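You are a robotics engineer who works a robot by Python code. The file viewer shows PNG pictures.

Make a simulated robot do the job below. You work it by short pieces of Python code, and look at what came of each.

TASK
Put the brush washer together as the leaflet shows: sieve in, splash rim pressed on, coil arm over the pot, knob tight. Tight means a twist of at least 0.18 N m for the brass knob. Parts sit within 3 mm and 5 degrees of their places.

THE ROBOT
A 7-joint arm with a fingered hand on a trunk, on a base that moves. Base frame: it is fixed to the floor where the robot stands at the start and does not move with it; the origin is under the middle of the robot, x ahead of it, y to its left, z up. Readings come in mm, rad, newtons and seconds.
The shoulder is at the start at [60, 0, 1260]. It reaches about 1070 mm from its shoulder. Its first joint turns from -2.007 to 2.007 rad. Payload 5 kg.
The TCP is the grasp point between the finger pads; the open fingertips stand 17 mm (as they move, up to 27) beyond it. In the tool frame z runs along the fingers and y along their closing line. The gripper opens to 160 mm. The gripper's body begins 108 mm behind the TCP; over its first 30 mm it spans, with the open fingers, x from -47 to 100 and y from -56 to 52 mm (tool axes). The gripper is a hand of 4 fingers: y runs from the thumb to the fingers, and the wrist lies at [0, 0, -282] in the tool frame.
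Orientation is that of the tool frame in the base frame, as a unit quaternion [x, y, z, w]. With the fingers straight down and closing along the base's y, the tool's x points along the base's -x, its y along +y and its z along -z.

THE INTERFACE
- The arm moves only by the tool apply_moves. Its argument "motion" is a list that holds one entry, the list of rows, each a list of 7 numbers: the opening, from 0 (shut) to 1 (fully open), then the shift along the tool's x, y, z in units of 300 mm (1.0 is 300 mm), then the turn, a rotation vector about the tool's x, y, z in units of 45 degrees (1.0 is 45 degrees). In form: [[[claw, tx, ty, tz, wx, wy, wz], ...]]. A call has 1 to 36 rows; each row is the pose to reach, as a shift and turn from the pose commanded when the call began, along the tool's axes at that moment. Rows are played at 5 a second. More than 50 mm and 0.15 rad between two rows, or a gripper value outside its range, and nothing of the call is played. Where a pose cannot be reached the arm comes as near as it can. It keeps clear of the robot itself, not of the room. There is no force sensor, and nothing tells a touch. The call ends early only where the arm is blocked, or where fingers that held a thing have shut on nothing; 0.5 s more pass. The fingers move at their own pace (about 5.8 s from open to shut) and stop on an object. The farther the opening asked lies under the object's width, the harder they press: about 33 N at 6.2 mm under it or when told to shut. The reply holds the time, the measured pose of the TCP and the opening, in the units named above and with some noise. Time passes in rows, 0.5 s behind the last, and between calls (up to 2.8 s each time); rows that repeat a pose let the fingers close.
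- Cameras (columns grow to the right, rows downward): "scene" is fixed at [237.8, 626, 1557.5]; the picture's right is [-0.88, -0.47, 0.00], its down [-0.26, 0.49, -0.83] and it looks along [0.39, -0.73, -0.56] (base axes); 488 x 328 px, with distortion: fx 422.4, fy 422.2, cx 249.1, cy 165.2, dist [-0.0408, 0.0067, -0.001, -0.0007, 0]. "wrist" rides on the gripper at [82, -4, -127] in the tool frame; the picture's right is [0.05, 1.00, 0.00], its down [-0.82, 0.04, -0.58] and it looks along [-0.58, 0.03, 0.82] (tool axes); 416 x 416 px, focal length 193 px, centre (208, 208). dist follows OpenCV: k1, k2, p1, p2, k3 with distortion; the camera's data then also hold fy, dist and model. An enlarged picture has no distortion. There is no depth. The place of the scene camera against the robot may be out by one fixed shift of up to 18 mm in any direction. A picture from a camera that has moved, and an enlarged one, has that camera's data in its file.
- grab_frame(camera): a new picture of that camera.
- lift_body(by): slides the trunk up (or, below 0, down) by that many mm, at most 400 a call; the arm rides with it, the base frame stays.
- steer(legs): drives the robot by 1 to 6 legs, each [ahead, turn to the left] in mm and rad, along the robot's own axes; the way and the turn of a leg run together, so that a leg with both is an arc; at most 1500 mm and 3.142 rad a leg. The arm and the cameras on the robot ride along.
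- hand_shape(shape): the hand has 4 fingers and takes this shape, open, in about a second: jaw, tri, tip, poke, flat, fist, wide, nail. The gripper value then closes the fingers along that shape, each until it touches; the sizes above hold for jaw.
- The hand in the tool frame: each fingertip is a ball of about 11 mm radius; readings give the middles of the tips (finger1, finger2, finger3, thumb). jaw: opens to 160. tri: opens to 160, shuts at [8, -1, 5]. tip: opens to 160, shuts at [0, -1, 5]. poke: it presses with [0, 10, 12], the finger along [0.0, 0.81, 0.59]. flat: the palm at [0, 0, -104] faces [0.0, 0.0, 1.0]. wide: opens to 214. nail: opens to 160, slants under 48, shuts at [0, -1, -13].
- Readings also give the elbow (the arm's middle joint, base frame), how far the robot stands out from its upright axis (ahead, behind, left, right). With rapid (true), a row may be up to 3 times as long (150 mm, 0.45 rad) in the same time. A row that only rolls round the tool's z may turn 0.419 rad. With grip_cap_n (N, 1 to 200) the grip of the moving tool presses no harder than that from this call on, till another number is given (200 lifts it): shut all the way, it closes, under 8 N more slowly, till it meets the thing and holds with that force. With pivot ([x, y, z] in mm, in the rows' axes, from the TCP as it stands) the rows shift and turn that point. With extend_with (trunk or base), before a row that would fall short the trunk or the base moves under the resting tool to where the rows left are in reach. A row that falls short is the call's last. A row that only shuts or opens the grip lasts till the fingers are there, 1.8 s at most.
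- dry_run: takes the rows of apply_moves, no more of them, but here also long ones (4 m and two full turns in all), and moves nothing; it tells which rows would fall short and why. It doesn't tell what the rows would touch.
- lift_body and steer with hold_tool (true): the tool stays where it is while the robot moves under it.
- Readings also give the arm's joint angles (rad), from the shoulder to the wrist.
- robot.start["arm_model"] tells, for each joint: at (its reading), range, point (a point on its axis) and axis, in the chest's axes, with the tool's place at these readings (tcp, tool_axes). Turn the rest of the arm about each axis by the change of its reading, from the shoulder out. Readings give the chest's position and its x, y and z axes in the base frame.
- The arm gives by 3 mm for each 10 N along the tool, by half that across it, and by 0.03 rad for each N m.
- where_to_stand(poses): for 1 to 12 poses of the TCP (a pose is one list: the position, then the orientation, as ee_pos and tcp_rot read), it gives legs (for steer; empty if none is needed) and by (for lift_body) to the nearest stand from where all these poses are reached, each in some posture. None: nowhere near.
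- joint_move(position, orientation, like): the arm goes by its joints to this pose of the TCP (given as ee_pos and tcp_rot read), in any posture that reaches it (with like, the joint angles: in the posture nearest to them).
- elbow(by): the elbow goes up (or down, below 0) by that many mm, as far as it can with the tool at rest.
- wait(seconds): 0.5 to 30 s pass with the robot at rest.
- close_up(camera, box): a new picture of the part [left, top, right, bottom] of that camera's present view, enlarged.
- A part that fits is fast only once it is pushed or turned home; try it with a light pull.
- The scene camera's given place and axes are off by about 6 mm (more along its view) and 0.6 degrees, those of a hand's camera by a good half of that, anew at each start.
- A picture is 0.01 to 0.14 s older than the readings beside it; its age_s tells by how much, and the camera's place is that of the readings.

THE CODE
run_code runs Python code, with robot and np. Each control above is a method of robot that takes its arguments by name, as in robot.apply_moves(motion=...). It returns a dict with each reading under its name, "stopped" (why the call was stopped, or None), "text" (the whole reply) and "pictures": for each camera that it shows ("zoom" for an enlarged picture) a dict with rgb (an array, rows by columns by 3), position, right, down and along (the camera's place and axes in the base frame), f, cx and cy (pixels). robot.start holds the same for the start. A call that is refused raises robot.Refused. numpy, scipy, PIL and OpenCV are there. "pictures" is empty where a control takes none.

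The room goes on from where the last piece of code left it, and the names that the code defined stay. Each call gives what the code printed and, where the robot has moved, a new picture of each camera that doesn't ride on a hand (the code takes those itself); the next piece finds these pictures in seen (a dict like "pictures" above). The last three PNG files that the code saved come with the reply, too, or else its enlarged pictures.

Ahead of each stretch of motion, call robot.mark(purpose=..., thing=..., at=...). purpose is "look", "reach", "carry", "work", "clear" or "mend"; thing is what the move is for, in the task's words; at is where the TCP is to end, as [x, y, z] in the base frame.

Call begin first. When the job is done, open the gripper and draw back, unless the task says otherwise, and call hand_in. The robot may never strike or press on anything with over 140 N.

Request:
begin()

```text
The code runs in /workdir/runs/start0.
time: 0.0
ee_pos: [296.8, -408.0, 1120.5]
tcp_rot: [0.0, 1.0, 0.0, 0.0]
grip_width: 159.9
shape: jaw
fingertips: [[30.2, 90.0, 7.1], [-0.6, 89.9, 6.2], [-30.1, 89.7, 7.0], [0.3, -92.1, 3.8]]
joint angles: [1.737, 0.372, 0.813, 1.984, -0.63, 1.08, -2.613]
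elbow: [62.1, -169.1, 1612.4]
trunk travel left (down, up): [-869.0, 121.0]
robot x, y, heading: [2.1, 0.9, 0.002]
stands out: [363.0, 302.0, 345.0, 516.0]
chest position: [-0.0, -0.8, 1259.6]
chest axes: [[1.0, 0.0, 0.0], [0.0, 1.0, 0.0001], [0.0, -0.0001, 1.0]]
at 0 s; pictures: scene
```

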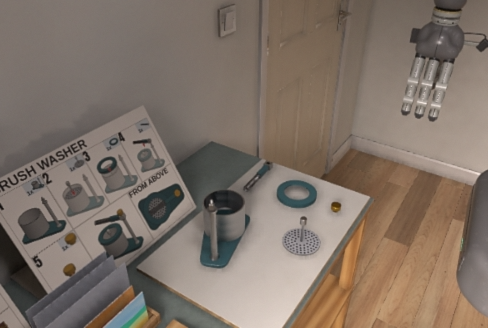

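```python
from PIL import Image
import json
print(robot.start.keys())
print(robot.start['text'])
print(robot.start['arm_model'])
for k,v in robot.start['pictures'].items():
    print(k,{a:b for a,b in v.items() if a!='rgb'})
def save(p,name,scale=1):
    im=Image.fromarray(np.asarray(p['rgb']).astype(np.uint8))
    if scale!=1: im=im.resize((int(im.width*scale),int(im.height*scale)),Image.LANCZOS)
    im.save(name)
r=robot.close_up(camera='scene',box=[0,100,200,300])
z=r['pictures']['zoom'];print({a:b for a,b in z.items() if a!='rgb'},z['rgb'].shape)
save(z,'leaf.png')
r=robot.close_up(camera='scene',box=[180,150,360,280])
z2=r['pictures']['zoom'];save(z2,'parts.png')
```

```text
dict_keys(['stopped', 'text', 'time', 'ee_pos', 'tcp_rot', 'grip_width', 'shape', 'fingertips', 'joint angles', 'elbow', 'trunk travel left (down, up)', 'robot x, y, heading', 'stands out', 'chest position', 'chest axes', 'pictures', 'arm_model'])
time: 0.0
ee_pos: [296.8, -408.0, 1120.5]
tcp_rot: [0.0, 1.0, 0.0, 0.0]
grip_width: 159.9
shape: jaw
fingertips: [[30.2, 90.0, 7.1], [-0.6, 89.9, 6.2], [-30.1, 89.7, 7.0], [0.3, -92.1, 3.8]]
joint angles: [1.737, 0.372, 0.813, 1.984, -0.63, 1.08, -2.613]
elbow: [62.1, -169.1, 1612.4]
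trunk travel left (down, up): [-869.0, 121.0]
robot x, y, heading: [2.1, 0.9, 0.002]
stands out: [363.0, 302.0, 345.0, 516.0]
chest position: [-0.0, -0.8, 1259.6]
chest axes: [[1.0, 0.0, 0.0], [0.0, 1.0, 0.0001], [0.0, -0.0001, 1.0]]
{'at': [1.73748, 0.37176, 0.8128, 1.98496, -0.62937, 1.08001, -2.61276], 'range': [[-1.95477, 1.95477], [-0.31416, 2.70526], [-2.56563, 2.56563], [0.03491, 2.56563], [-2.86234, 2.86234], [-2.86234, 2.86234], [-3.00197, 3.00197]], 'point': [[60.0, 0.1, -99.9], [60.0, 0.1, 0.1], [53.0, -41.5, 108.2], [60.8, -168.2, 350.7], [141.6, -261.6, 304.5], [297.3, -407.2, 143.2], [297.3, -407.2, 73.2]], 'axis': [[0.0, -0.0001, -1.0], [0.9861, -0.1659, 0.0], [-0.0603, -0.3581, 0.9317], [0.7902, 0.5532, 0.2637], [0.5825, -0.5445, -0.6035], [0.7476, 0.4363, -0.5008], [-0.0004, -0.0008, -1.0]], 'slides': [False, False, False, False, False, False, False], 'tcp': [297.2, -407.4, -138.5], 'tool_axes': [[-1.0, 0.0003, 0.0004], [0.0003, 1.0, -0.0008], [-0.0004, -0.0008, -1.0]]}
scene {'position': array([ 237.8,  626. , 1557.5]), 'right': array([-0.8848, -0.466 ,  0.    ]), 'down': array([-0.2598,  0.4932, -0.8302]), 'along': array([ 0.3869, -0.7345, -0.5575]), 'f': 422.4, 'cx': 249.1, 'cy': 165.2, 'fy': 422.2, 'dist': array([-0.0408,  0.0067, -0.001 , -0.0007,  0.    ]), 'model': 'radial', 'age_s': 0.083}
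wrist {'position': array([ 215.3, -412.6, 1248.7]), 'right': array([-0.0531,  0.9986, -0.002 ]), 'down': array([0.8154, 0.0445, 0.5773]), 'along': array([ 0.5765,  0.029 , -0.8166]), 'f': 192.6, 'cx': 208.0, 'cy': 208.0, 'age_s': 0.019}
{'position': array([ 237.8,  626. , 1557.5]), 'right': array([-0.8848, -0.466 ,  0.    ]), 'down': array([-0.2598,  0.4932, -0.8302]), 'along': array([ 0.3869, -0.7345, -0.5575]), 'f': 680.2, 'cx': 409.4, 'cy': 106.1, 'age_s': 0.083} (327, 488, 3)
at 0 s; pictures: leaf.png, parts.png
```

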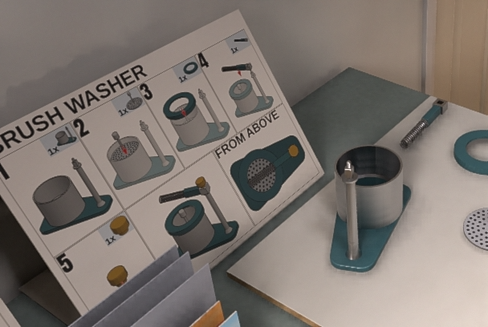

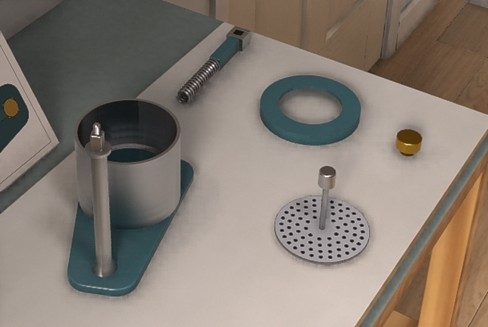

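```python
def zoom(box,name=None,cam='scene',scale=2):
    z=robot.close_up(camera=cam,box=box)['pictures']['zoom']
    if name: save(z,name,scale)
    return z
a=zoom([10,165,110,250],'l1.png');b=zoom([85,115,185,200],'l2.png');c=zoom([85,180,205,265],'l3.png')
```

```text
at 0 s; pictures: l1.png, l2.png, l3.png
```

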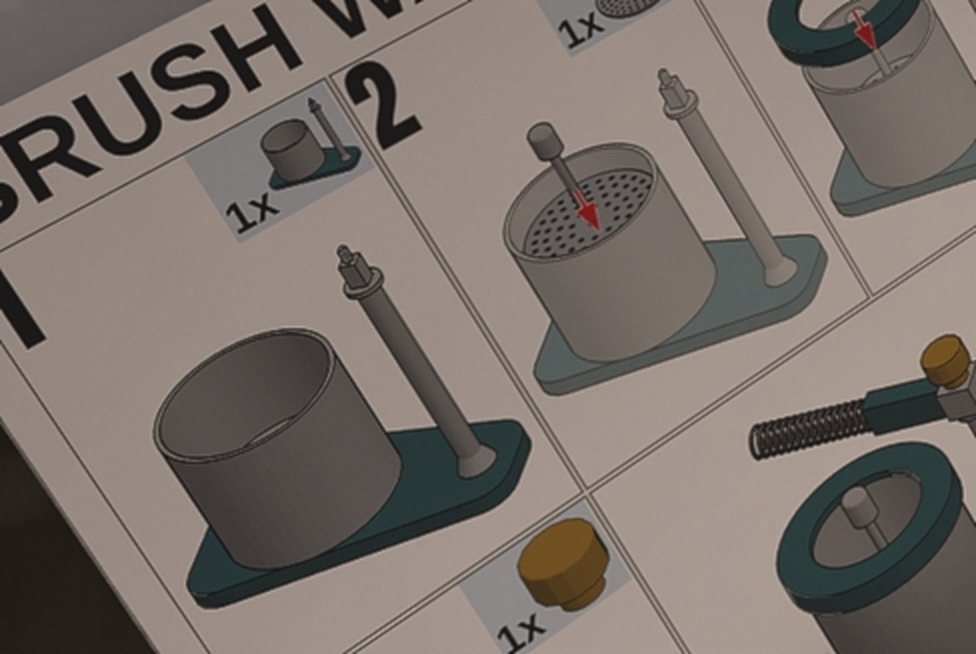

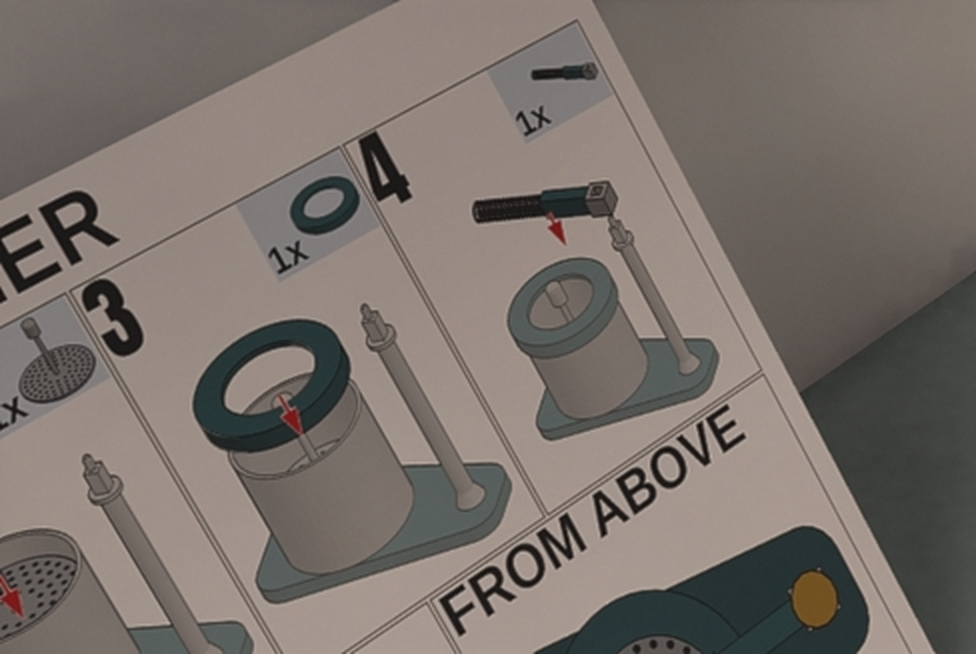

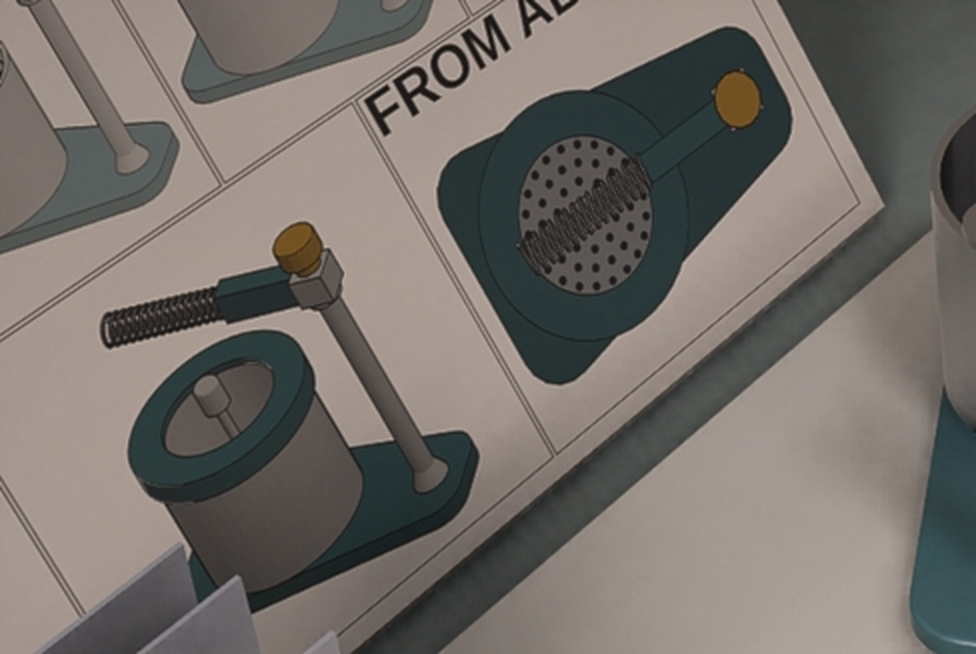

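```python
a=zoom([185,180,265,270],'p1.png');b=zoom([235,150,325,215],'p2.png');c=zoom([270,190,360,262],'p3.png')
```

```text
at 0 s; pictures: p1.png, p2.png, p3.png
```

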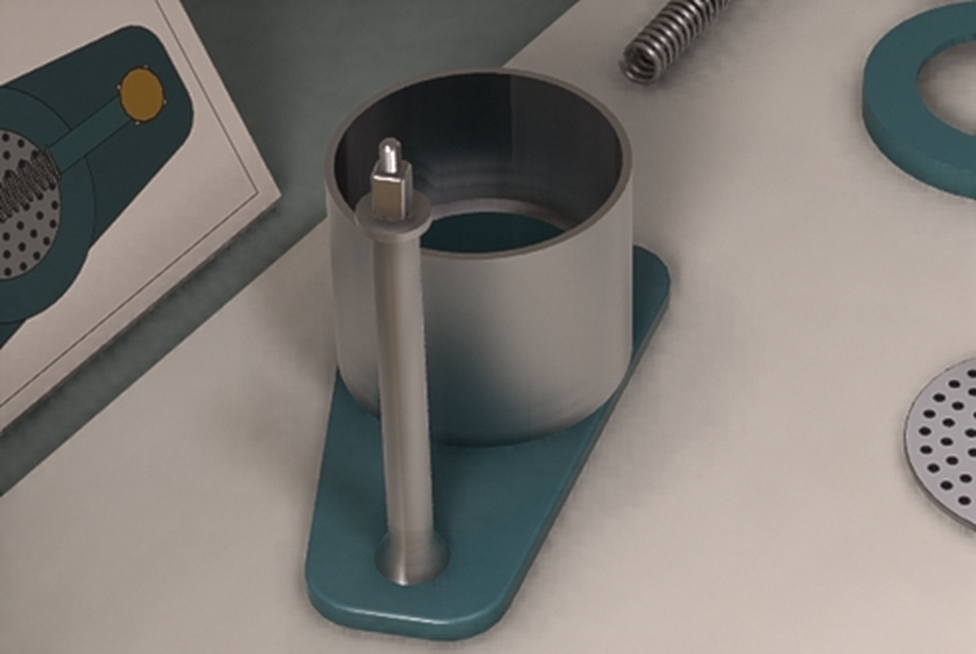

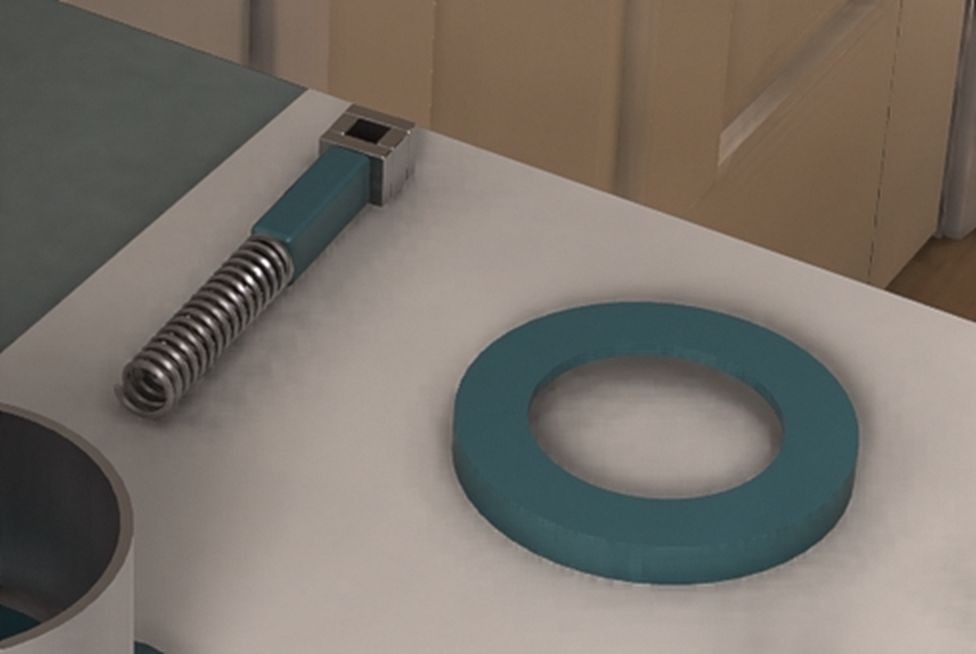

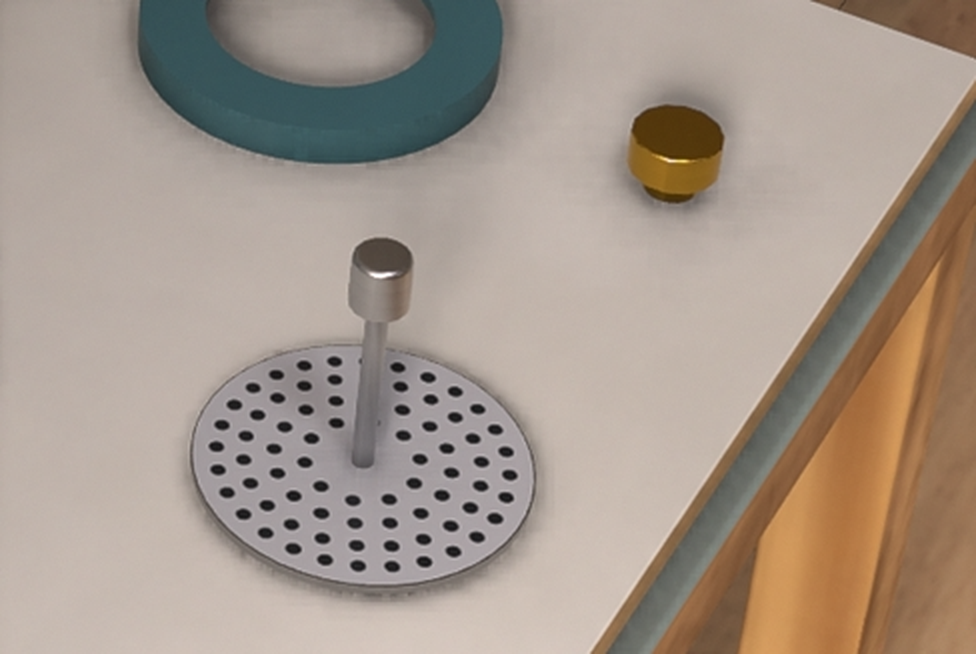

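```python
w=robot.grab_frame(camera='wrist')['pictures']['wrist'];save(w,'w0.png',2)
a=zoom([15,225,115,300],'l4.png')
s=robot.grab_frame(camera='scene')['pictures']['scene'];save(s,'s0.png',2.5)
```

```text
at 0 s; pictures: w0.png, l4.png, s0.png
```

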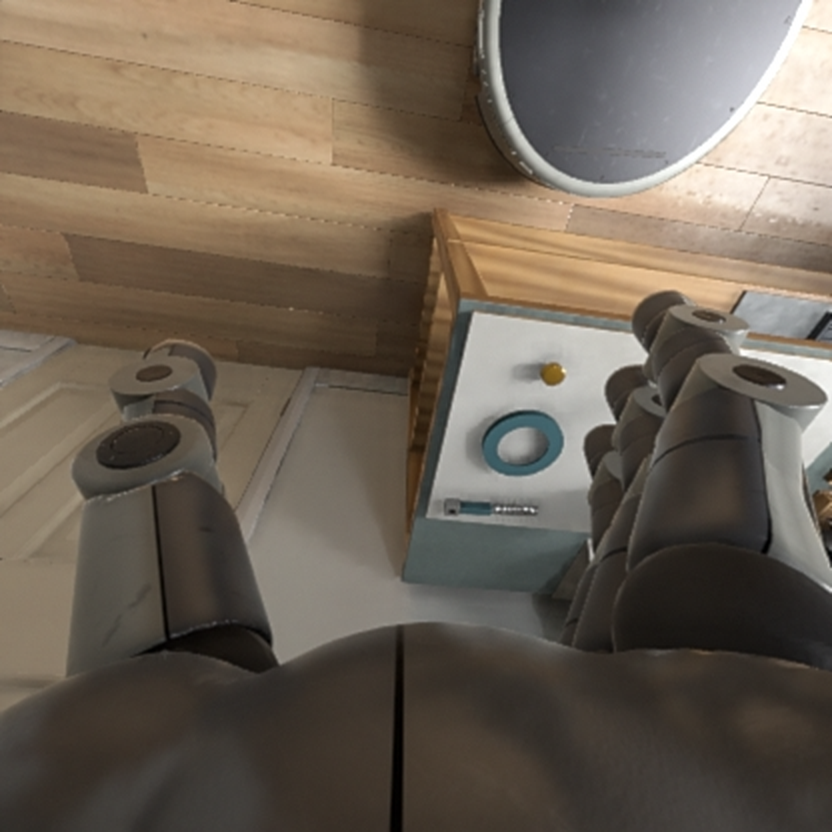

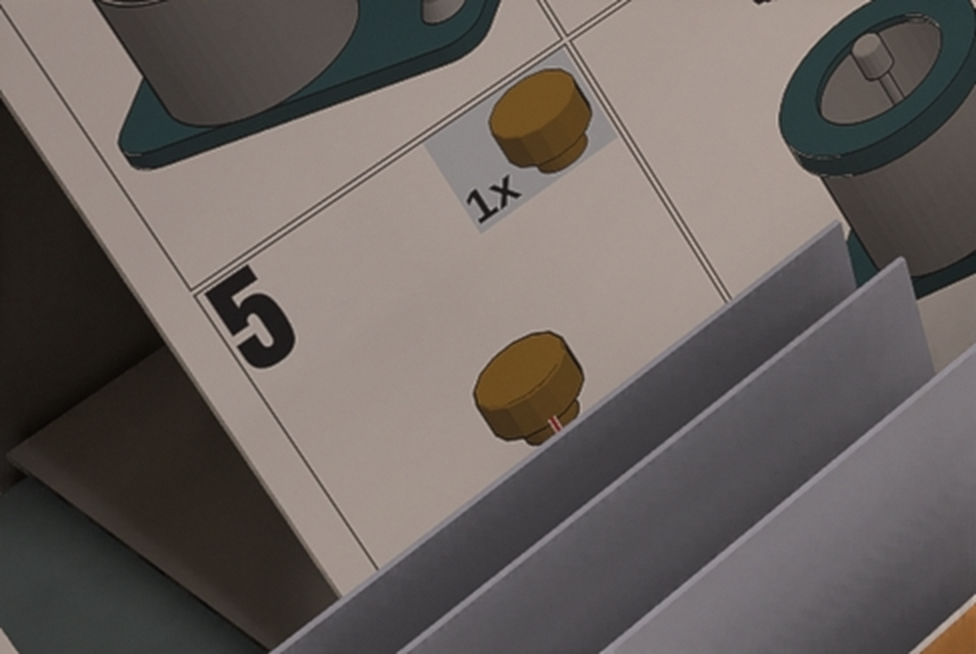

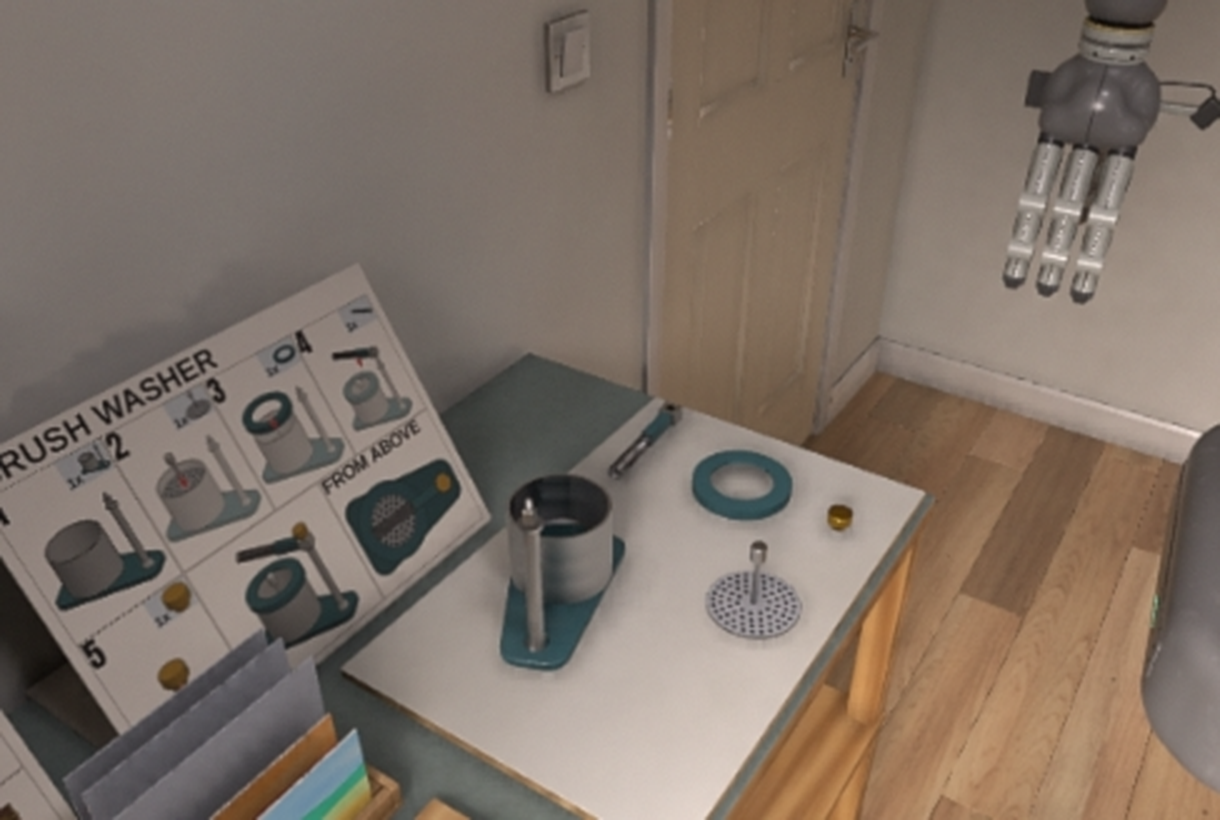

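```python
Z={}
Z['p1']=zoom([185,180,265,270]);Z['p2']=zoom([235,150,325,215]);Z['p3']=zoom([270,190,360,262])
Z['w1']=zoom([225,145,295,215],'w1.png','wrist')
Z['w2']=zoom([208,198,288,278],'w2.png','wrist')
for k,z in Z.items(): print(k,{a:b for a,b in z.items() if a!='rgb'},z['rgb'].shape)
```

```text
p1 {'position': array([ 237.8,  626. , 1557.5]), 'right': array([-0.8848, -0.466 ,  0.    ]), 'down': array([-0.2598,  0.4932, -0.8302]), 'along': array([ 0.3869, -0.7345, -0.5575]), 'f': 1529.7, 'cx': 331.5, 'cy': -53.7, 'age_s': 0.083} (327, 488, 3)
p2 {'position': array([ 237.8,  626. , 1557.5]), 'right': array([-0.8848, -0.466 ,  0.    ]), 'down': array([-0.2598,  0.4932, -0.8302]), 'along': array([ 0.3869, -0.7345, -0.5575]), 'f': 2122.6, 'cx': 88.2, 'cy': 76.4, 'age_s': 0.083} (327, 488, 3)
p3 {'position': array([ 237.8,  626. , 1557.5]), 'right': array([-0.8848, -0.466 ,  0.    ]), 'down': array([-0.2598,  0.4932, -0.8302]), 'along': array([ 0.3869, -0.7345, -0.5575]), 'f': 1905.0, 'cx': -54.9, 'cy': -112.1, 'age_s': 0.083} (327, 488, 3)
w1 {'position': array([ 215.3, -412.6, 1248.7]), 'right': array([-0.0531,  0.9986, -0.002 ]), 'down': array([0.8154, 0.0445, 0.5773]), 'along': array([ 0.5765,  0.029 , -0.8166]), 'f': 1144.3, 'cx': -101.0, 'cy': 374.4, 'age_s': 0.019} (416, 416, 3)
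w2 {'position': array([ 215.3, -412.6, 1248.7]), 'right': array([-0.0531,  0.9986, -0.002 ]), 'down': array([0.8154, 0.0445, 0.5773]), 'along': array([ 0.5765,  0.029 , -0.8166]), 'f': 1001.3, 'cx': 0.0, 'cy': 52.0, 'age_s': 0.019} (416, 416, 3)
at 0 s; pictures: w1.png, w2.png
```

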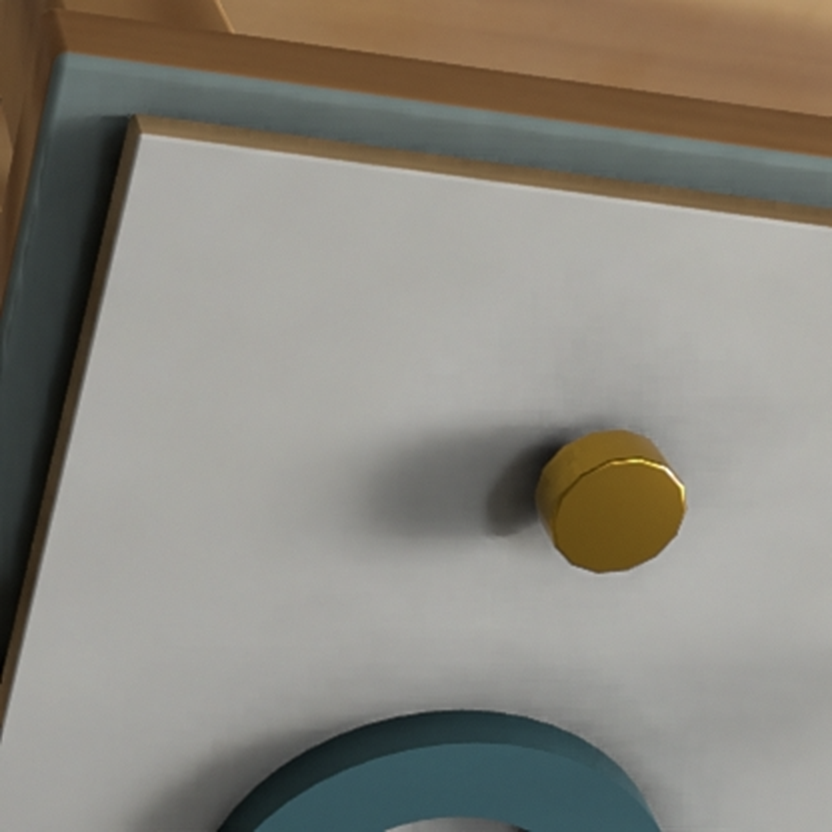

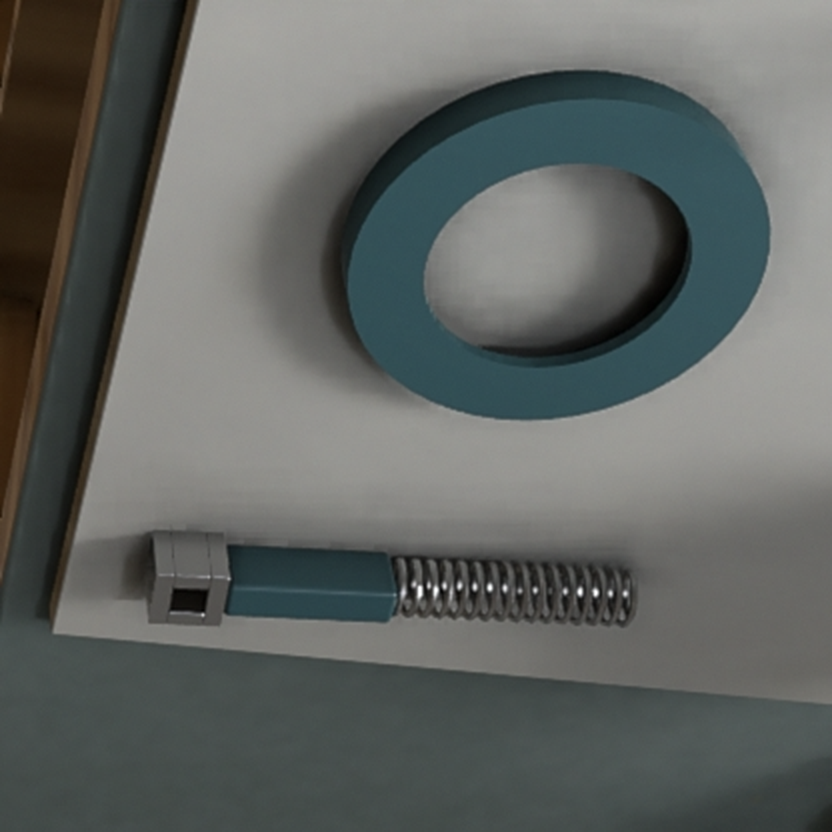

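```python
def ray(p,u,v,s=2):
    d=p['along']+p['right']*(u/s-p['cx'])/p['f']+p['down']*(v/s-p['cy'])/p.get('fy',p['f'])
    return np.array(p['position'],float),d/np.linalg.norm(d)
def tri(*rs):
    A=np.zeros((3,3));b=np.zeros(3)
    for o,d in rs:
        M=np.eye(3)-np.outer(d,d);A+=M;b+=M@o
    x=np.linalg.solve(A,b)
    return x.round(1),[round(float(np.linalg.norm(np.cross(x-o,d))),1) for o,d in rs]
def onz(r,z):
    o,d=r;return (o+d*(z-o[2])/d[2])
def proj(p,X,s=2):
    d=np.asarray(X,float)-p['position'];zz=d@p['along']
    return np.stack([(p['cx']+p['f']*(d@p['right'])/zz)*s,(p['cy']+p.get('fy',p['f'])*(d@p['down'])/zz)*s],-1)
np.set_printoptions(suppress=True,precision=2,linewidth=160)
print('knob top',tri(ray(Z['p3'],677,132),ray(Z['w1'],619,516)))
print('rim top',tri(ray(Z['p2'],656,421),ray(Z['w2'],558,263)))
print('hole top',tri(ray(Z['p2'],367,131),ray(Z['w2'],188,601)))
print('board corner far',tri(ray(Z['p2'],308,88),ray(Z['w2'],55,633)))
print('board corner near',tri(ray(Z['p3'],978,58),ray(Z['w1'],141,134)))
print('coil end',tri(ray(Z['p2'],146,388),ray(Z['w2'],632,597)))
```

```text
knob top (array([ 433.1, -240.2,  854.4]), [3.8, 3.8])
rim top (array([ 547.8, -250.4,  846.9]), [4.9, 4.9])
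hole top (array([ 676.9, -334.3,  852.7]), [4.4, 4.4])
board corner far (array([ 714.3, -370.9,  835.4]), [4.6, 4.6])
board corner near (array([ 368.2, -341.9,  835. ]), [3.9, 3.9])
coil end (array([ 678.6, -199.3,  844.9]), [5.8, 5.8])
at 0 s; pictures: none, as the robot has not moved
```

```python
Z['h0']=zoom([385,75,465,129],'h0.png')
from scipy.spatial.transform import Rotation as Rot
st=robot.start
R0=Rot.from_quat(st['tcp_rot']).as_matrix()
for t in st['fingertips']:
    X=np.array(st['ee_pos'])+R0@np.array(t);print(X,proj(Z['h0'],X))
for nm,(k,u,v,z) in dict(sieve=('p3',363,463,837),potfoot=('p1',412,558,843),).items():
    print(nm,onz(ray(Z[k],u,v),z))
zoom([360,0,488,130],'h1.png')
```

```text
[ 266.6 -318.  1113.4] [561.84 535.3 ]
[ 297.4 -318.1 1114.3] [393.93 496.  ]
[ 326.9 -318.3 1113.5] [235.16 466.7 ]
[ 296.5 -500.1 1116.7] [543.26 147.42]
sieve [472.36 -90.56 837.  ]
potfoot [627.92  55.8  843.  ]
at 0 s; pictures: h0.png, h1.png
```

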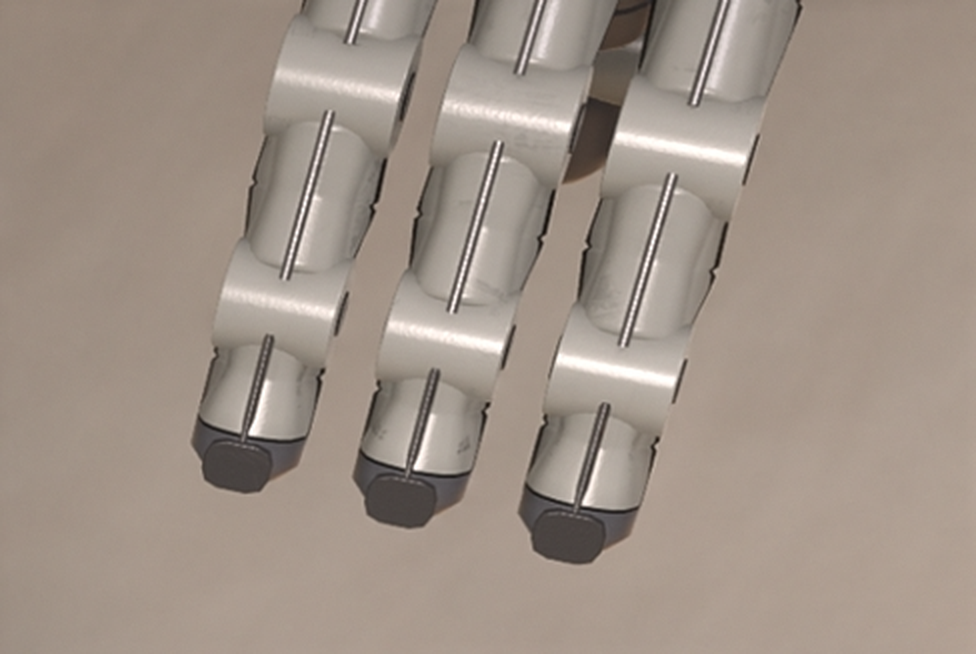

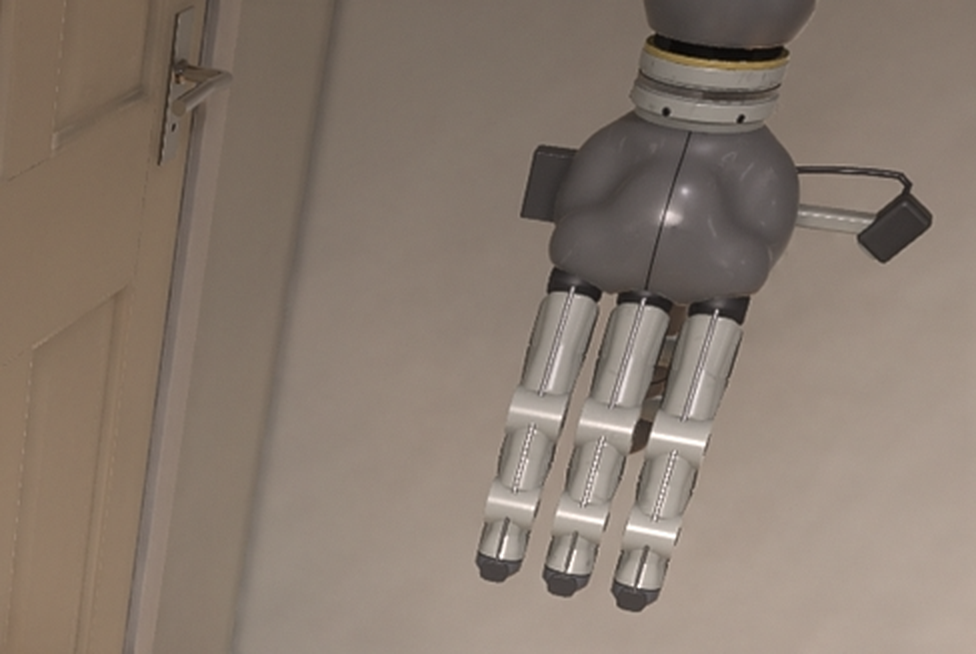

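```python
def box_around(X,half,cam='scene',pic=None):
    p=pic if pic is not None else robot.grab_frame(camera=cam)['pictures'][cam]
    u,v=proj(p,X,1)
    H,W=p['rgb'].shape[:2]
    hx=half;hy=half*H/W
    u=min(max(u,hx),W-hx);v=min(max(v,hy),H-hy)
    return [float(u-hx),float(v-hy),float(u+hx),float(v+hy)]
Z['post']=zoom([197,192,227,212],'a.png')
Z['knob']=zoom([321,197,351,217],'b.png')
Z['blk']=zoom([250,158,280,178],'c.png')
for k in ['post','knob','blk']: print(k,Z[k]['f'],Z[k]['cx'],Z[k]['cy'],Z[k]['rgb'].shape)
```

```text
post 6484.5 813.4 -402.1 (327, 488, 3)
knob 6484.5 -1094.2 -480.4 (327, 488, 3)
blk 6484.5 -0.7 120.6 (327, 488, 3)
at 0 s; pictures: a.png, b.png, c.png
```

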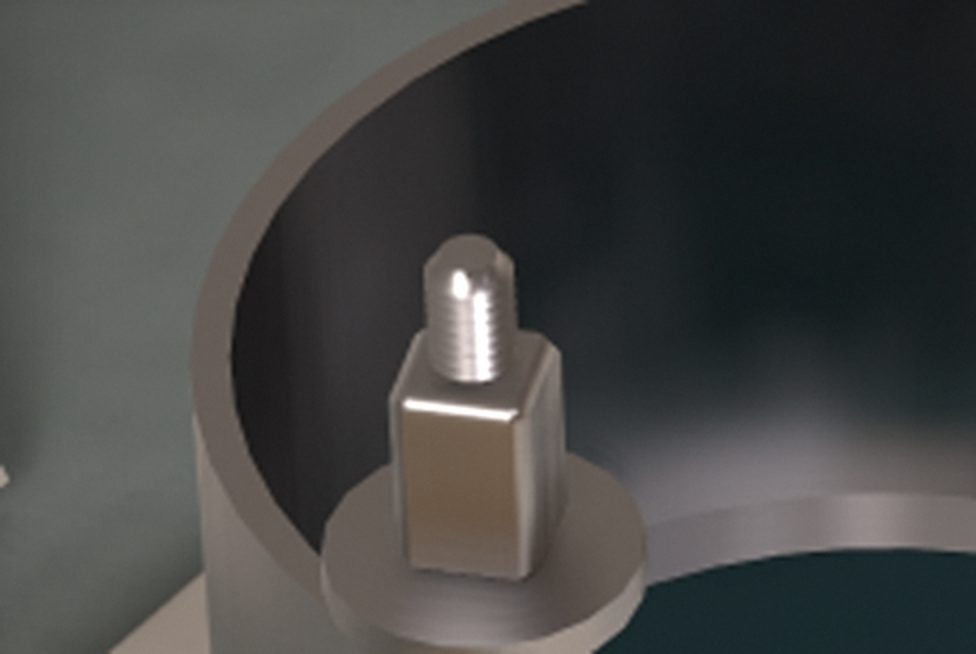

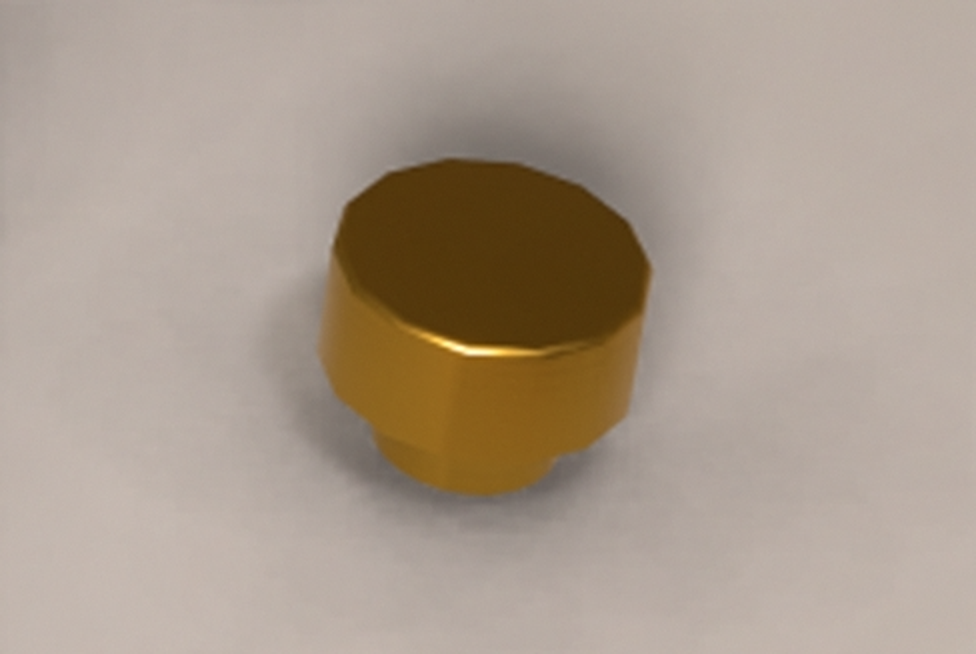

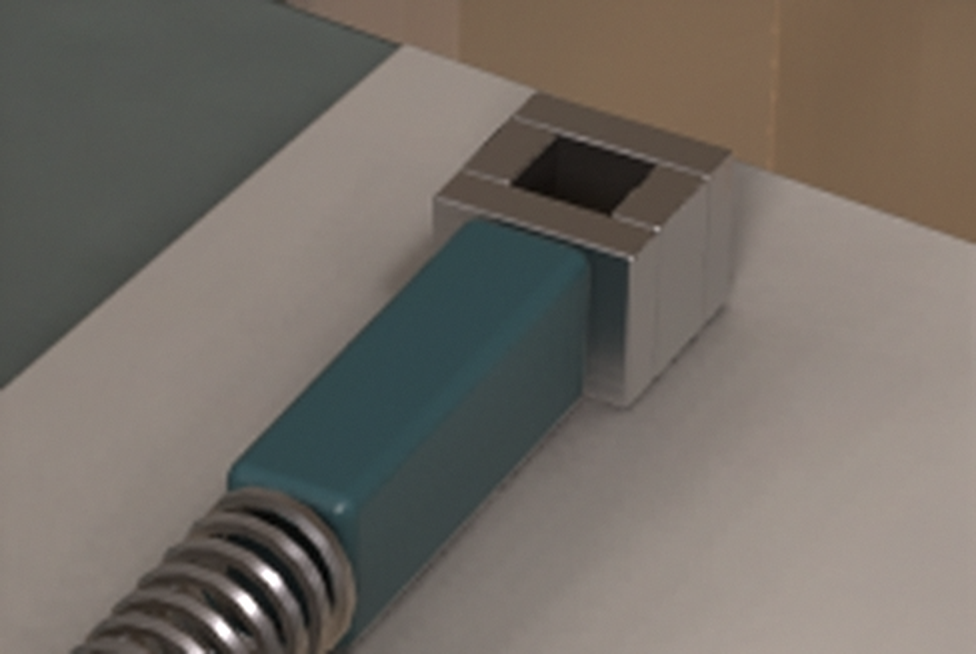

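```python
from scipy.optimize import least_squares
import cv2
from scipy import ndimage as ndi
def circ(c,r,n=90,a0=0,a1=360):
    a=np.radians(np.linspace(a0,a1,n,endpoint=False))
    return np.array(c)+r*np.stack([np.cos(a),np.sin(a),0*a],1)
def fitcirc_z(p,pts,z):
    P=np.array([onz(ray(p,u,v),z)[:2] for u,v in pts])
    A=np.c_[2*P,np.ones(len(P))];s=np.linalg.lstsq(A,(P**2).sum(1),rcond=None)[0]
    r=np.sqrt(s[2]+s[0]**2+s[1]**2)
    return np.array([s[0],s[1],z]),r
def hgt(p,u,v,xy):
    o,d=ray(p,u,v);t=((np.array(xy[:2])-o[:2])@d[:2])/(d[:2]@d[:2]);return o+t*d
top=[(325,163),(479,68),(633,163),(479,259),(370,96),(588,96),(588,231)]
for z in [905,910,915,920,925]: print(fitcirc_z(Z['p1'],top,z))
print('pot bottom',fitcirc_z(Z['p1'],[(337,365),(355,402),(440,443),(480,446),(560,433),(608,403),(630,360)],841))
print('foot',fitcirc_z(Z['p1'],[(374,558),(412,585),(450,556),(385,577),(440,575),(388,535),(436,535)],841))
pf=fitcirc_z(Z['p1'],[(374,558),(412,585),(450,556),(385,577),(440,575),(388,535),(436,535)],841)[0]
for nm,(u,v) in dict(collar=(483,542),sqtop=(474,358),stud=(469,252)).items():
    X=hgt(Z['post'],u,v,pf);dep=(X-Z['post']['position'])@Z['post']['along'];print(nm,X,'px/mm',2*Z['post']['f']/dep)
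sc,sr=fitcirc_z(Z['p3'],[(191,452),(350,344),(535,478),(380,586),(240,379),(490,555)],836);print('sieve',sc,sr)
print('handle top',hgt(Z['p3'],382,258,sc),'bottom',hgt(Z['p3'],379,300,sc))
print('ledge',[onz(ray(Z['p1'],480,212),z) for z in (845,850,855,860)])
c,r=fitcirc_z(Z['p2'],[(453,410),(640,302),(859,435),(670,548),(500,339),(815,510)],847);print('rim',c,r)
print('rim in',fitcirc_z(Z['p2'],[(527,415),(650,343),(784,428),(665,498)],847))
for z in (831,833,835):print('rim bottom',np.linalg.norm(onz(ray(Z['p2'],668,584),z)[:2]-c[:2]))
for q in [(434,198),(535,93),(732,152),(633,259),(510,185),(557,135),(657,165),(610,214),(228,475),(343,512),(475,217),(590,257)]: print(q,onz(ray(Z['blk'],*q),853))
print(hgt(Z['blk'],624,406,onz(ray(Z['blk'],633,259),853)))
```

```text
(array([670.3 , -60.71, 905.  ]), np.float64(51.95728486955145))
(array([666.99, -55.44, 910.  ]), np.float64(51.559144755573755))
(array([663.68, -50.18, 915.  ]), np.float64(51.16100464160159))
(array([660.36, -44.92, 920.  ]), np.float64(50.76286452760788))
(array([657.05, -39.66, 925.  ]), np.float64(50.36472441361806))
pot bottom (array([659.71, -43.74, 841.  ]), np.float64(51.47711547765015))
foot (array([629.39,  53.67, 841.  ]), np.float64(12.075199486036412))
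collar [628.52  53.08 983.27] px/mm 14.537336892199615
sqtop [628.37  52.97 999.47] px/mm 14.685782596683724
stud [ 628.27   52.91 1008.66] px/mm 14.771271657700257
sieve [472.79 -92.23 836.  ] 45.48760781670689
handle top [473.   -92.16 907.66] bottom [472.76 -92.24 893.35]
ledge [array([694.28, -98.63, 845.  ]), array([691.07, -93.54, 850.  ]), array([687.87, -88.46, 855.  ]), array([684.67, -83.37, 860.  ])]
rim [ 553.18 -254.84  847.  ] 55.299800974326125
rim in (array([ 553.55, -255.54,  847.  ]), np.float64(35.0253570088341))
rim bottom 50.723492272840204
rim bottom 53.13778835873247
rim bottom 55.55409332140271
(434, 198) [ 692.53 -328.75  853.  ]
(535, 93) [ 691.95 -350.26  853.  ]
(732, 152) [ 670.17 -349.75  853.  ]
(633, 259) [ 670.69 -328.17  853.  ]
(510, 185) [ 686.95 -334.29  853.  ]
(557, 135) [ 686.74 -344.46  853.  ]
(657, 165) [ 675.71 -344.22  853.  ]
(610, 214) [ 676.06 -334.24  853.  ]
(228, 475) [ 688.91 -277.11  853.  ]
(343, 512) [ 676.53 -276.73  853.  ]
(475, 217) [ 687.51 -327.62  853.  ]
(590, 257) [ 674.54 -326.54  853.  ]
[ 671.06 -328.    835.62]
at 0 s; pictures: none, as the robot has not moved
```

```python
AM=robot.start['arm_model']
def fk(q):
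    T=np.eye(4)
    for i in range(7):
        ax=np.array(AM['axis'][i]);ax=ax/np.linalg.norm(ax);p=np.array(AM['point'][i])
        R=Rot.from_rotvec(ax*(q[i]-AM['at'][i])).as_matrix()
        M=np.eye(4);M[:3,:3]=R;M[:3,3]=p-R@p;T=T@M
    return T[:3,:3]@np.array(AM['tcp'])+T[:3,3], T[:3,:3]@np.array(AM['tool_axes']).T
def Ry(yaw):   # fingers down, tool y along heading yaw (deg)
    a=np.radians(yaw);y=np.array([np.cos(a),np.sin(a),0]);z=np.array([0,0,-1.]);return np.stack([np.cross(y,z),y,z],1)
def ik(P,R,q0,chest=np.array([0,0,1260.])):
    def f(q):
        p,r=fk(q);return np.r_[(p+chest-P)/100,Rot.from_matrix(r@R.T).as_rotvec(),0.01*(q-q0)]
    s=least_squares(f,q0);return s.x,np.abs(s.fun[:6]).max()
q0=np.array(st['joint angles'])
for P in ([472,-90,905],[660,-44,930],[680,-300,850],[640,20,1000]):
    for yaw in (-160,-90,0,90,180):
        qq=np.array([0.3,0.6,0,1.7,0,0.9,-2.6+np.radians(90-yaw)])
        print(P,yaw,ik(np.array(P),Ry(yaw),qq)[0])
cmdP=np.array(st['ee_pos'],float);cmdR=Ry(90)
def row(P,R,g):
    return [float(g)]+list(map(float,cmdR.T@(np.array(P)-cmdP)/300))+list(map(float,Rot.from_matrix(cmdR.T@R).as_rotvec()/(np.pi/4)))
for yaw in (180,135,0,-45):
    r=robot.dry_run(motion=[[row([472,-90,1020],Ry(yaw),.3),row([472,-90,905],Ry(yaw),.3),row([660,-44,1020],Ry(yaw),.3),row([660,-44,930],Ry(yaw),.3)]])
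    print(yaw,r['text'])
```

```text
[472, -90, 905] -160 [ 0.06  0.64 -0.18  2.19  0.23  0.39  2.19]
[472, -90, 905] -90 [ 0.06  0.64 -0.18  2.19  0.23  0.39  0.97]
[472, -90, 905] 0 [ 0.06  0.64 -0.18  2.19  0.23  0.39 -0.6 ]
[472, -90, 905] 90 [ 0.06  0.64 -0.18  2.19  0.23  0.39 -2.18]
[472, -90, 905] 180 [ 0.06  0.64 -0.18  2.19  0.23  0.39 -3.75]
[660, -44, 930] -160 [-0.07  0.86 -0.2   1.59  0.01  0.83  2.34]
[660, -44, 930] -90 [-0.07  0.86 -0.2   1.59  0.01  0.83  1.12]
[660, -44, 930] 0 [-0.07  0.86 -0.2   1.59  0.01  0.83 -0.45]
[660, -44, 930] 90 [-0.07  0.86 -0.2   1.59  0.01  0.83 -2.02]
[660, -44, 930] 180 [-0.07  0.86 -0.2   1.59  0.01  0.83 -3.59]
[680, -300, 850] -160 [ 0.36  1.19 -0.17  1.13 -0.05  0.97  1.97]
[680, -300, 850] -90 [ 0.36  1.19 -0.17  1.13 -0.05  0.97  0.75]
[680, -300, 850] 0 [ 0.36  1.19 -0.17  1.13 -0.05  0.97 -0.82]
[680, -300, 850] 90 [ 0.36  1.19 -0.17  1.13 -0.05  0.97 -2.4 ]
[680, -300, 850] 180 [ 0.36  1.19 -0.17  1.13 -0.05  0.97 -3.97]
[640, 20, 1000] -160 [-0.17  0.7  -0.19  1.68 -0.07  0.92  2.46]
[640, 20, 1000] -90 [-0.17  0.7  -0.19  1.68 -0.07  0.92  1.24]
[640, 20, 1000] 0 [-0.17  0.7  -0.19  1.68 -0.07  0.92 -0.33]
[640, 20, 1000] 90 [-0.17  0.7  -0.19  1.68 -0.07  0.92 -1.9 ]
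[640, 20, 1000] 180 [-0.17  0.7  -0.19  1.68 -0.07  0.92 -3.47]
180 every row is in reach
fingertips at the last pose, as now bent (base frame): [[570.0, -74.0, 923.0], [570.0, -44.0, 923.0], [570.0, -14.0, 923.0], [752.0, -44.0, 926.0]]
135 every row is in reach
fingertips at the last pose, as now bent (base frame): [[576.0, -1.0, 923.0], [597.0, 20.0, 923.0], [618.0, 41.0, 923.0], [725.0, -109.0, 926.0]]
0 every row is in reach
fingertips at the last pose, as now bent (base frame): [[750.0, -14.0, 923.0], [750.0, -44.0, 923.0], [750.0, -74.0, 923.0], [568.0, -44.0, 926.0]]
-45 every row is in reach
fingertips at the last pose, as now bent (base frame): [[745.0, -86.0, 923.0], [724.0, -107.0, 923.0], [703.0, -129.0, 923.0], [595.0, 21.0, 926.0]]
at 0 s; pictures: scene
```

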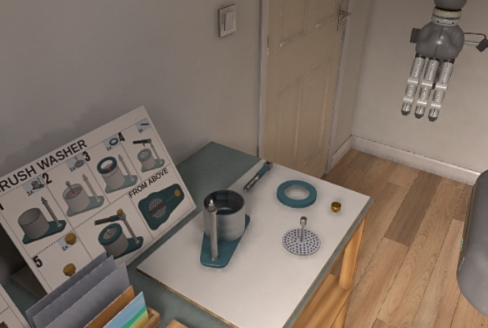

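```python
rng=np.array(AM['range'])
def ikb(P,R,q0,chest=np.array([0,0,1260.]),m=0.1):
    q0=np.clip(q0,rng[:,0]+m+1e-3,rng[:,1]-m-1e-3)
    def f(q):
        p,r=fk(q);return np.r_[(p+chest-P)/100,Rot.from_matrix(r@R.T).as_rotvec(),0.005*(q-q0)]
    s=least_squares(f,q0,bounds=(rng[:,0]+m,rng[:,1]-m));return s.x,np.abs(s.fun[:6]).max()
for P in ([472,-90,905],[660,-44,930],[550,-250,850],[680,-290,850]):
    print(P,ikb(np.array(P),Ry(180),np.array([0.3,0.6,0,1.7,0,0.9,-2.8])))
def sray(u,v):
    p=robot.start['pictures']['scene']
    K=np.array([[p['f'],0,p['cx']],[0,p['fy'],p['cy']],[0,0,1]])
    x,y=cv2.undistortPoints(np.array([[[u,v]]],float),K,p['dist'])[0,0]
    d=p['along']+x*p['right']+y*p['down'];return p['position'],d/np.linalg.norm(d)
a=onz(sray(492/2.5,522/2.5),832);b=onz(sray(330/2.5,655/2.5),832);print('leaflet bottom',a,b)
o,d=sray(359/2.5,264/2.5);print('top corner',o+d*(a[1]-o[1])/d[1])
print('board corner',onz(sray(341/2.5,670/2.5),835),'rack',onz(sray(400/2.5,812/2.5),830))
```

```text
[472, -90, 905] (array([ 0.55,  0.67,  0.37,  2.19, -0.76,  0.44, -2.9 ]), np.float64(6.0676174705739546e-05))
[660, -44, 930] (array([ 0.64,  1.06,  0.84,  1.59, -1.24,  1.1 , -2.9 ]), np.float64(0.0003185637460703386))
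[550, -250, 850] (array([ 1.11,  1.17,  0.85,  1.8 , -1.57,  0.94, -2.9 ]), np.float64(0.04990353691016331))
[680, -290, 850] (array([ 0.92,  1.27,  0.81,  1.44, -1.57,  0.95, -2.9 ]), np.float64(0.16075061829832987))
leaflet bottom [767.47 -79.65 832.  ] [793.33 150.46 832.  ]
top corner [ 899.93  -79.65 1105.89]
board corner [770.08 161.9  835.  ] rack [633.9  253.57 830.  ]
at 0 s; pictures: none, as the robot has not moved
```

```python
from scipy.interpolate import CubicSpline, PchipInterpolator
cmdYaw=90.;cmdG=1.0;cmdTilt=np.zeros(3)
LOG=[]
def show(r):
    R=Rot.from_quat(r['tcp_rot']).as_matrix()
    e=Rot.from_matrix(R@cmdR.T).as_rotvec()
    print('t',r['time'],'stopped',r['stopped'],'pos',r['ee_pos'],'err',np.array(r['ee_pos'])-cmdP,'roterr deg',np.degrees(e),'grip',r['grip_width'])
    print('  tips',r['fingertips'],'q',r['joint angles'],'chest',r['chest position'])
def play(poses,**kw):
    # poses: list of (P,yaw,g[,tilt rotvec in base])
    global cmdP,cmdR,cmdYaw,cmdG,last,cmdTilt
    def RR(p): return Rot.from_rotvec(p[3] if len(p)>3 else cmdTilt).as_matrix()@Ry(p[1])
    rows=[row(p[0],RR(p),p[2]) for p in poses]
    r=robot.apply_moves(motion=[rows],**kw)
    p=poses[-1];cmdP=np.array(p[0],float);cmdR=RR(p);cmdYaw=p[1];cmdG=p[2]
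    if len(p)>3: cmdTilt=np.array(p[3],float)
    last=r;LOG.append(r);show(r)
    if r['stopped']: print(r['text'])
    return r
def bez(C,t):
    C=[np.array(c,float) for c in C]
    while len(C)>1: C=[(1-t)*C[i]+t*C[i+1] for i in range(len(C)-1)]
    return C[0]
def path(P,yaw=None,g=None,via=(),n=None,vmax=35,wmax=7.8,tilt=None,yspan=(0,1)):
    yaw=cmdYaw if yaw is None else yaw;g=cmdG if g is None else g
    tilt=cmdTilt if tilt is None else np.array(tilt,float)
    C=[cmdP]+list(via)+[P]
    tt=np.linspace(0,1,400);pts=np.array([bez(C,t) for t in tt]);L=np.r_[0,np.cumsum(np.linalg.norm(np.diff(pts,axis=0),axis=1))]+tt*1e-6
    def ease(x,a=0.25):
        x=np.clip(x,0,1);v=1/(1-a)
        return np.where(x<a,v*x*x/(2*a),np.where(x>1-a,1-v*(1-x)**2/(2*a),v*(x-a/2)))
    nn=int(np.ceil(max(L[-1]/vmax*1.34,abs(yaw-cmdYaw)/wmax*1.34/(yspan[1]-yspan[0]),2)))
    n=max(n or 0,nn)
    out=[]
    for i in range(1,n+1):
        s=float(ease(i/n));sy=float(ease((i/n-yspan[0])/(yspan[1]-yspan[0])))
        out.append((bez(C,np.interp(s*L[-1],L,tt)),cmdYaw+(yaw-cmdYaw)*sy,g,cmdTilt+(tilt-cmdTilt)*s))
    return out
def wpic(name='w.png'):
    w=robot.grab_frame(camera='wrist')['pictures']['wrist']
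    if name: save(w,name,2)
    return w
# keep sharp scene views of the untouched parts for the fits
Z['pot']=zoom([199,184,251,219]);Z['sieve']=zoom([270,213,336,258]);Z['rim']=zoom([272,177,322,211]);Z['base']=zoom([192,228,254,270]);Z['post2']=zoom([198,196,226,215])
Z['arm']=zoom([232,158,286,194])
robot.mark(purpose='reach',thing='sieve',at=[470,-90,906])
r=play(path([470,-90,965],20,50/160,via=[[440,-140,1080]],n=19))
w=wpic()
```

```text
t 4.2 stopped None pos [469.4, -89.1, 964.9] err [-0.6  0.9 -0.1] roterr deg [ 0.19 -0.13  0.2 ] grip 49.7
  tips [[30.6, 34.8, 5.6], [-0.2, 35.1, 6.1], [-30.0, 35.5, 6.2], [0.3, -36.7, 4.4]] q [0.658, 0.536, 0.496, 2.213, -0.67, 0.585, -0.258] chest [0.2, -0.7, 1259.5]
at 4 s; pictures: scene, w.png
```

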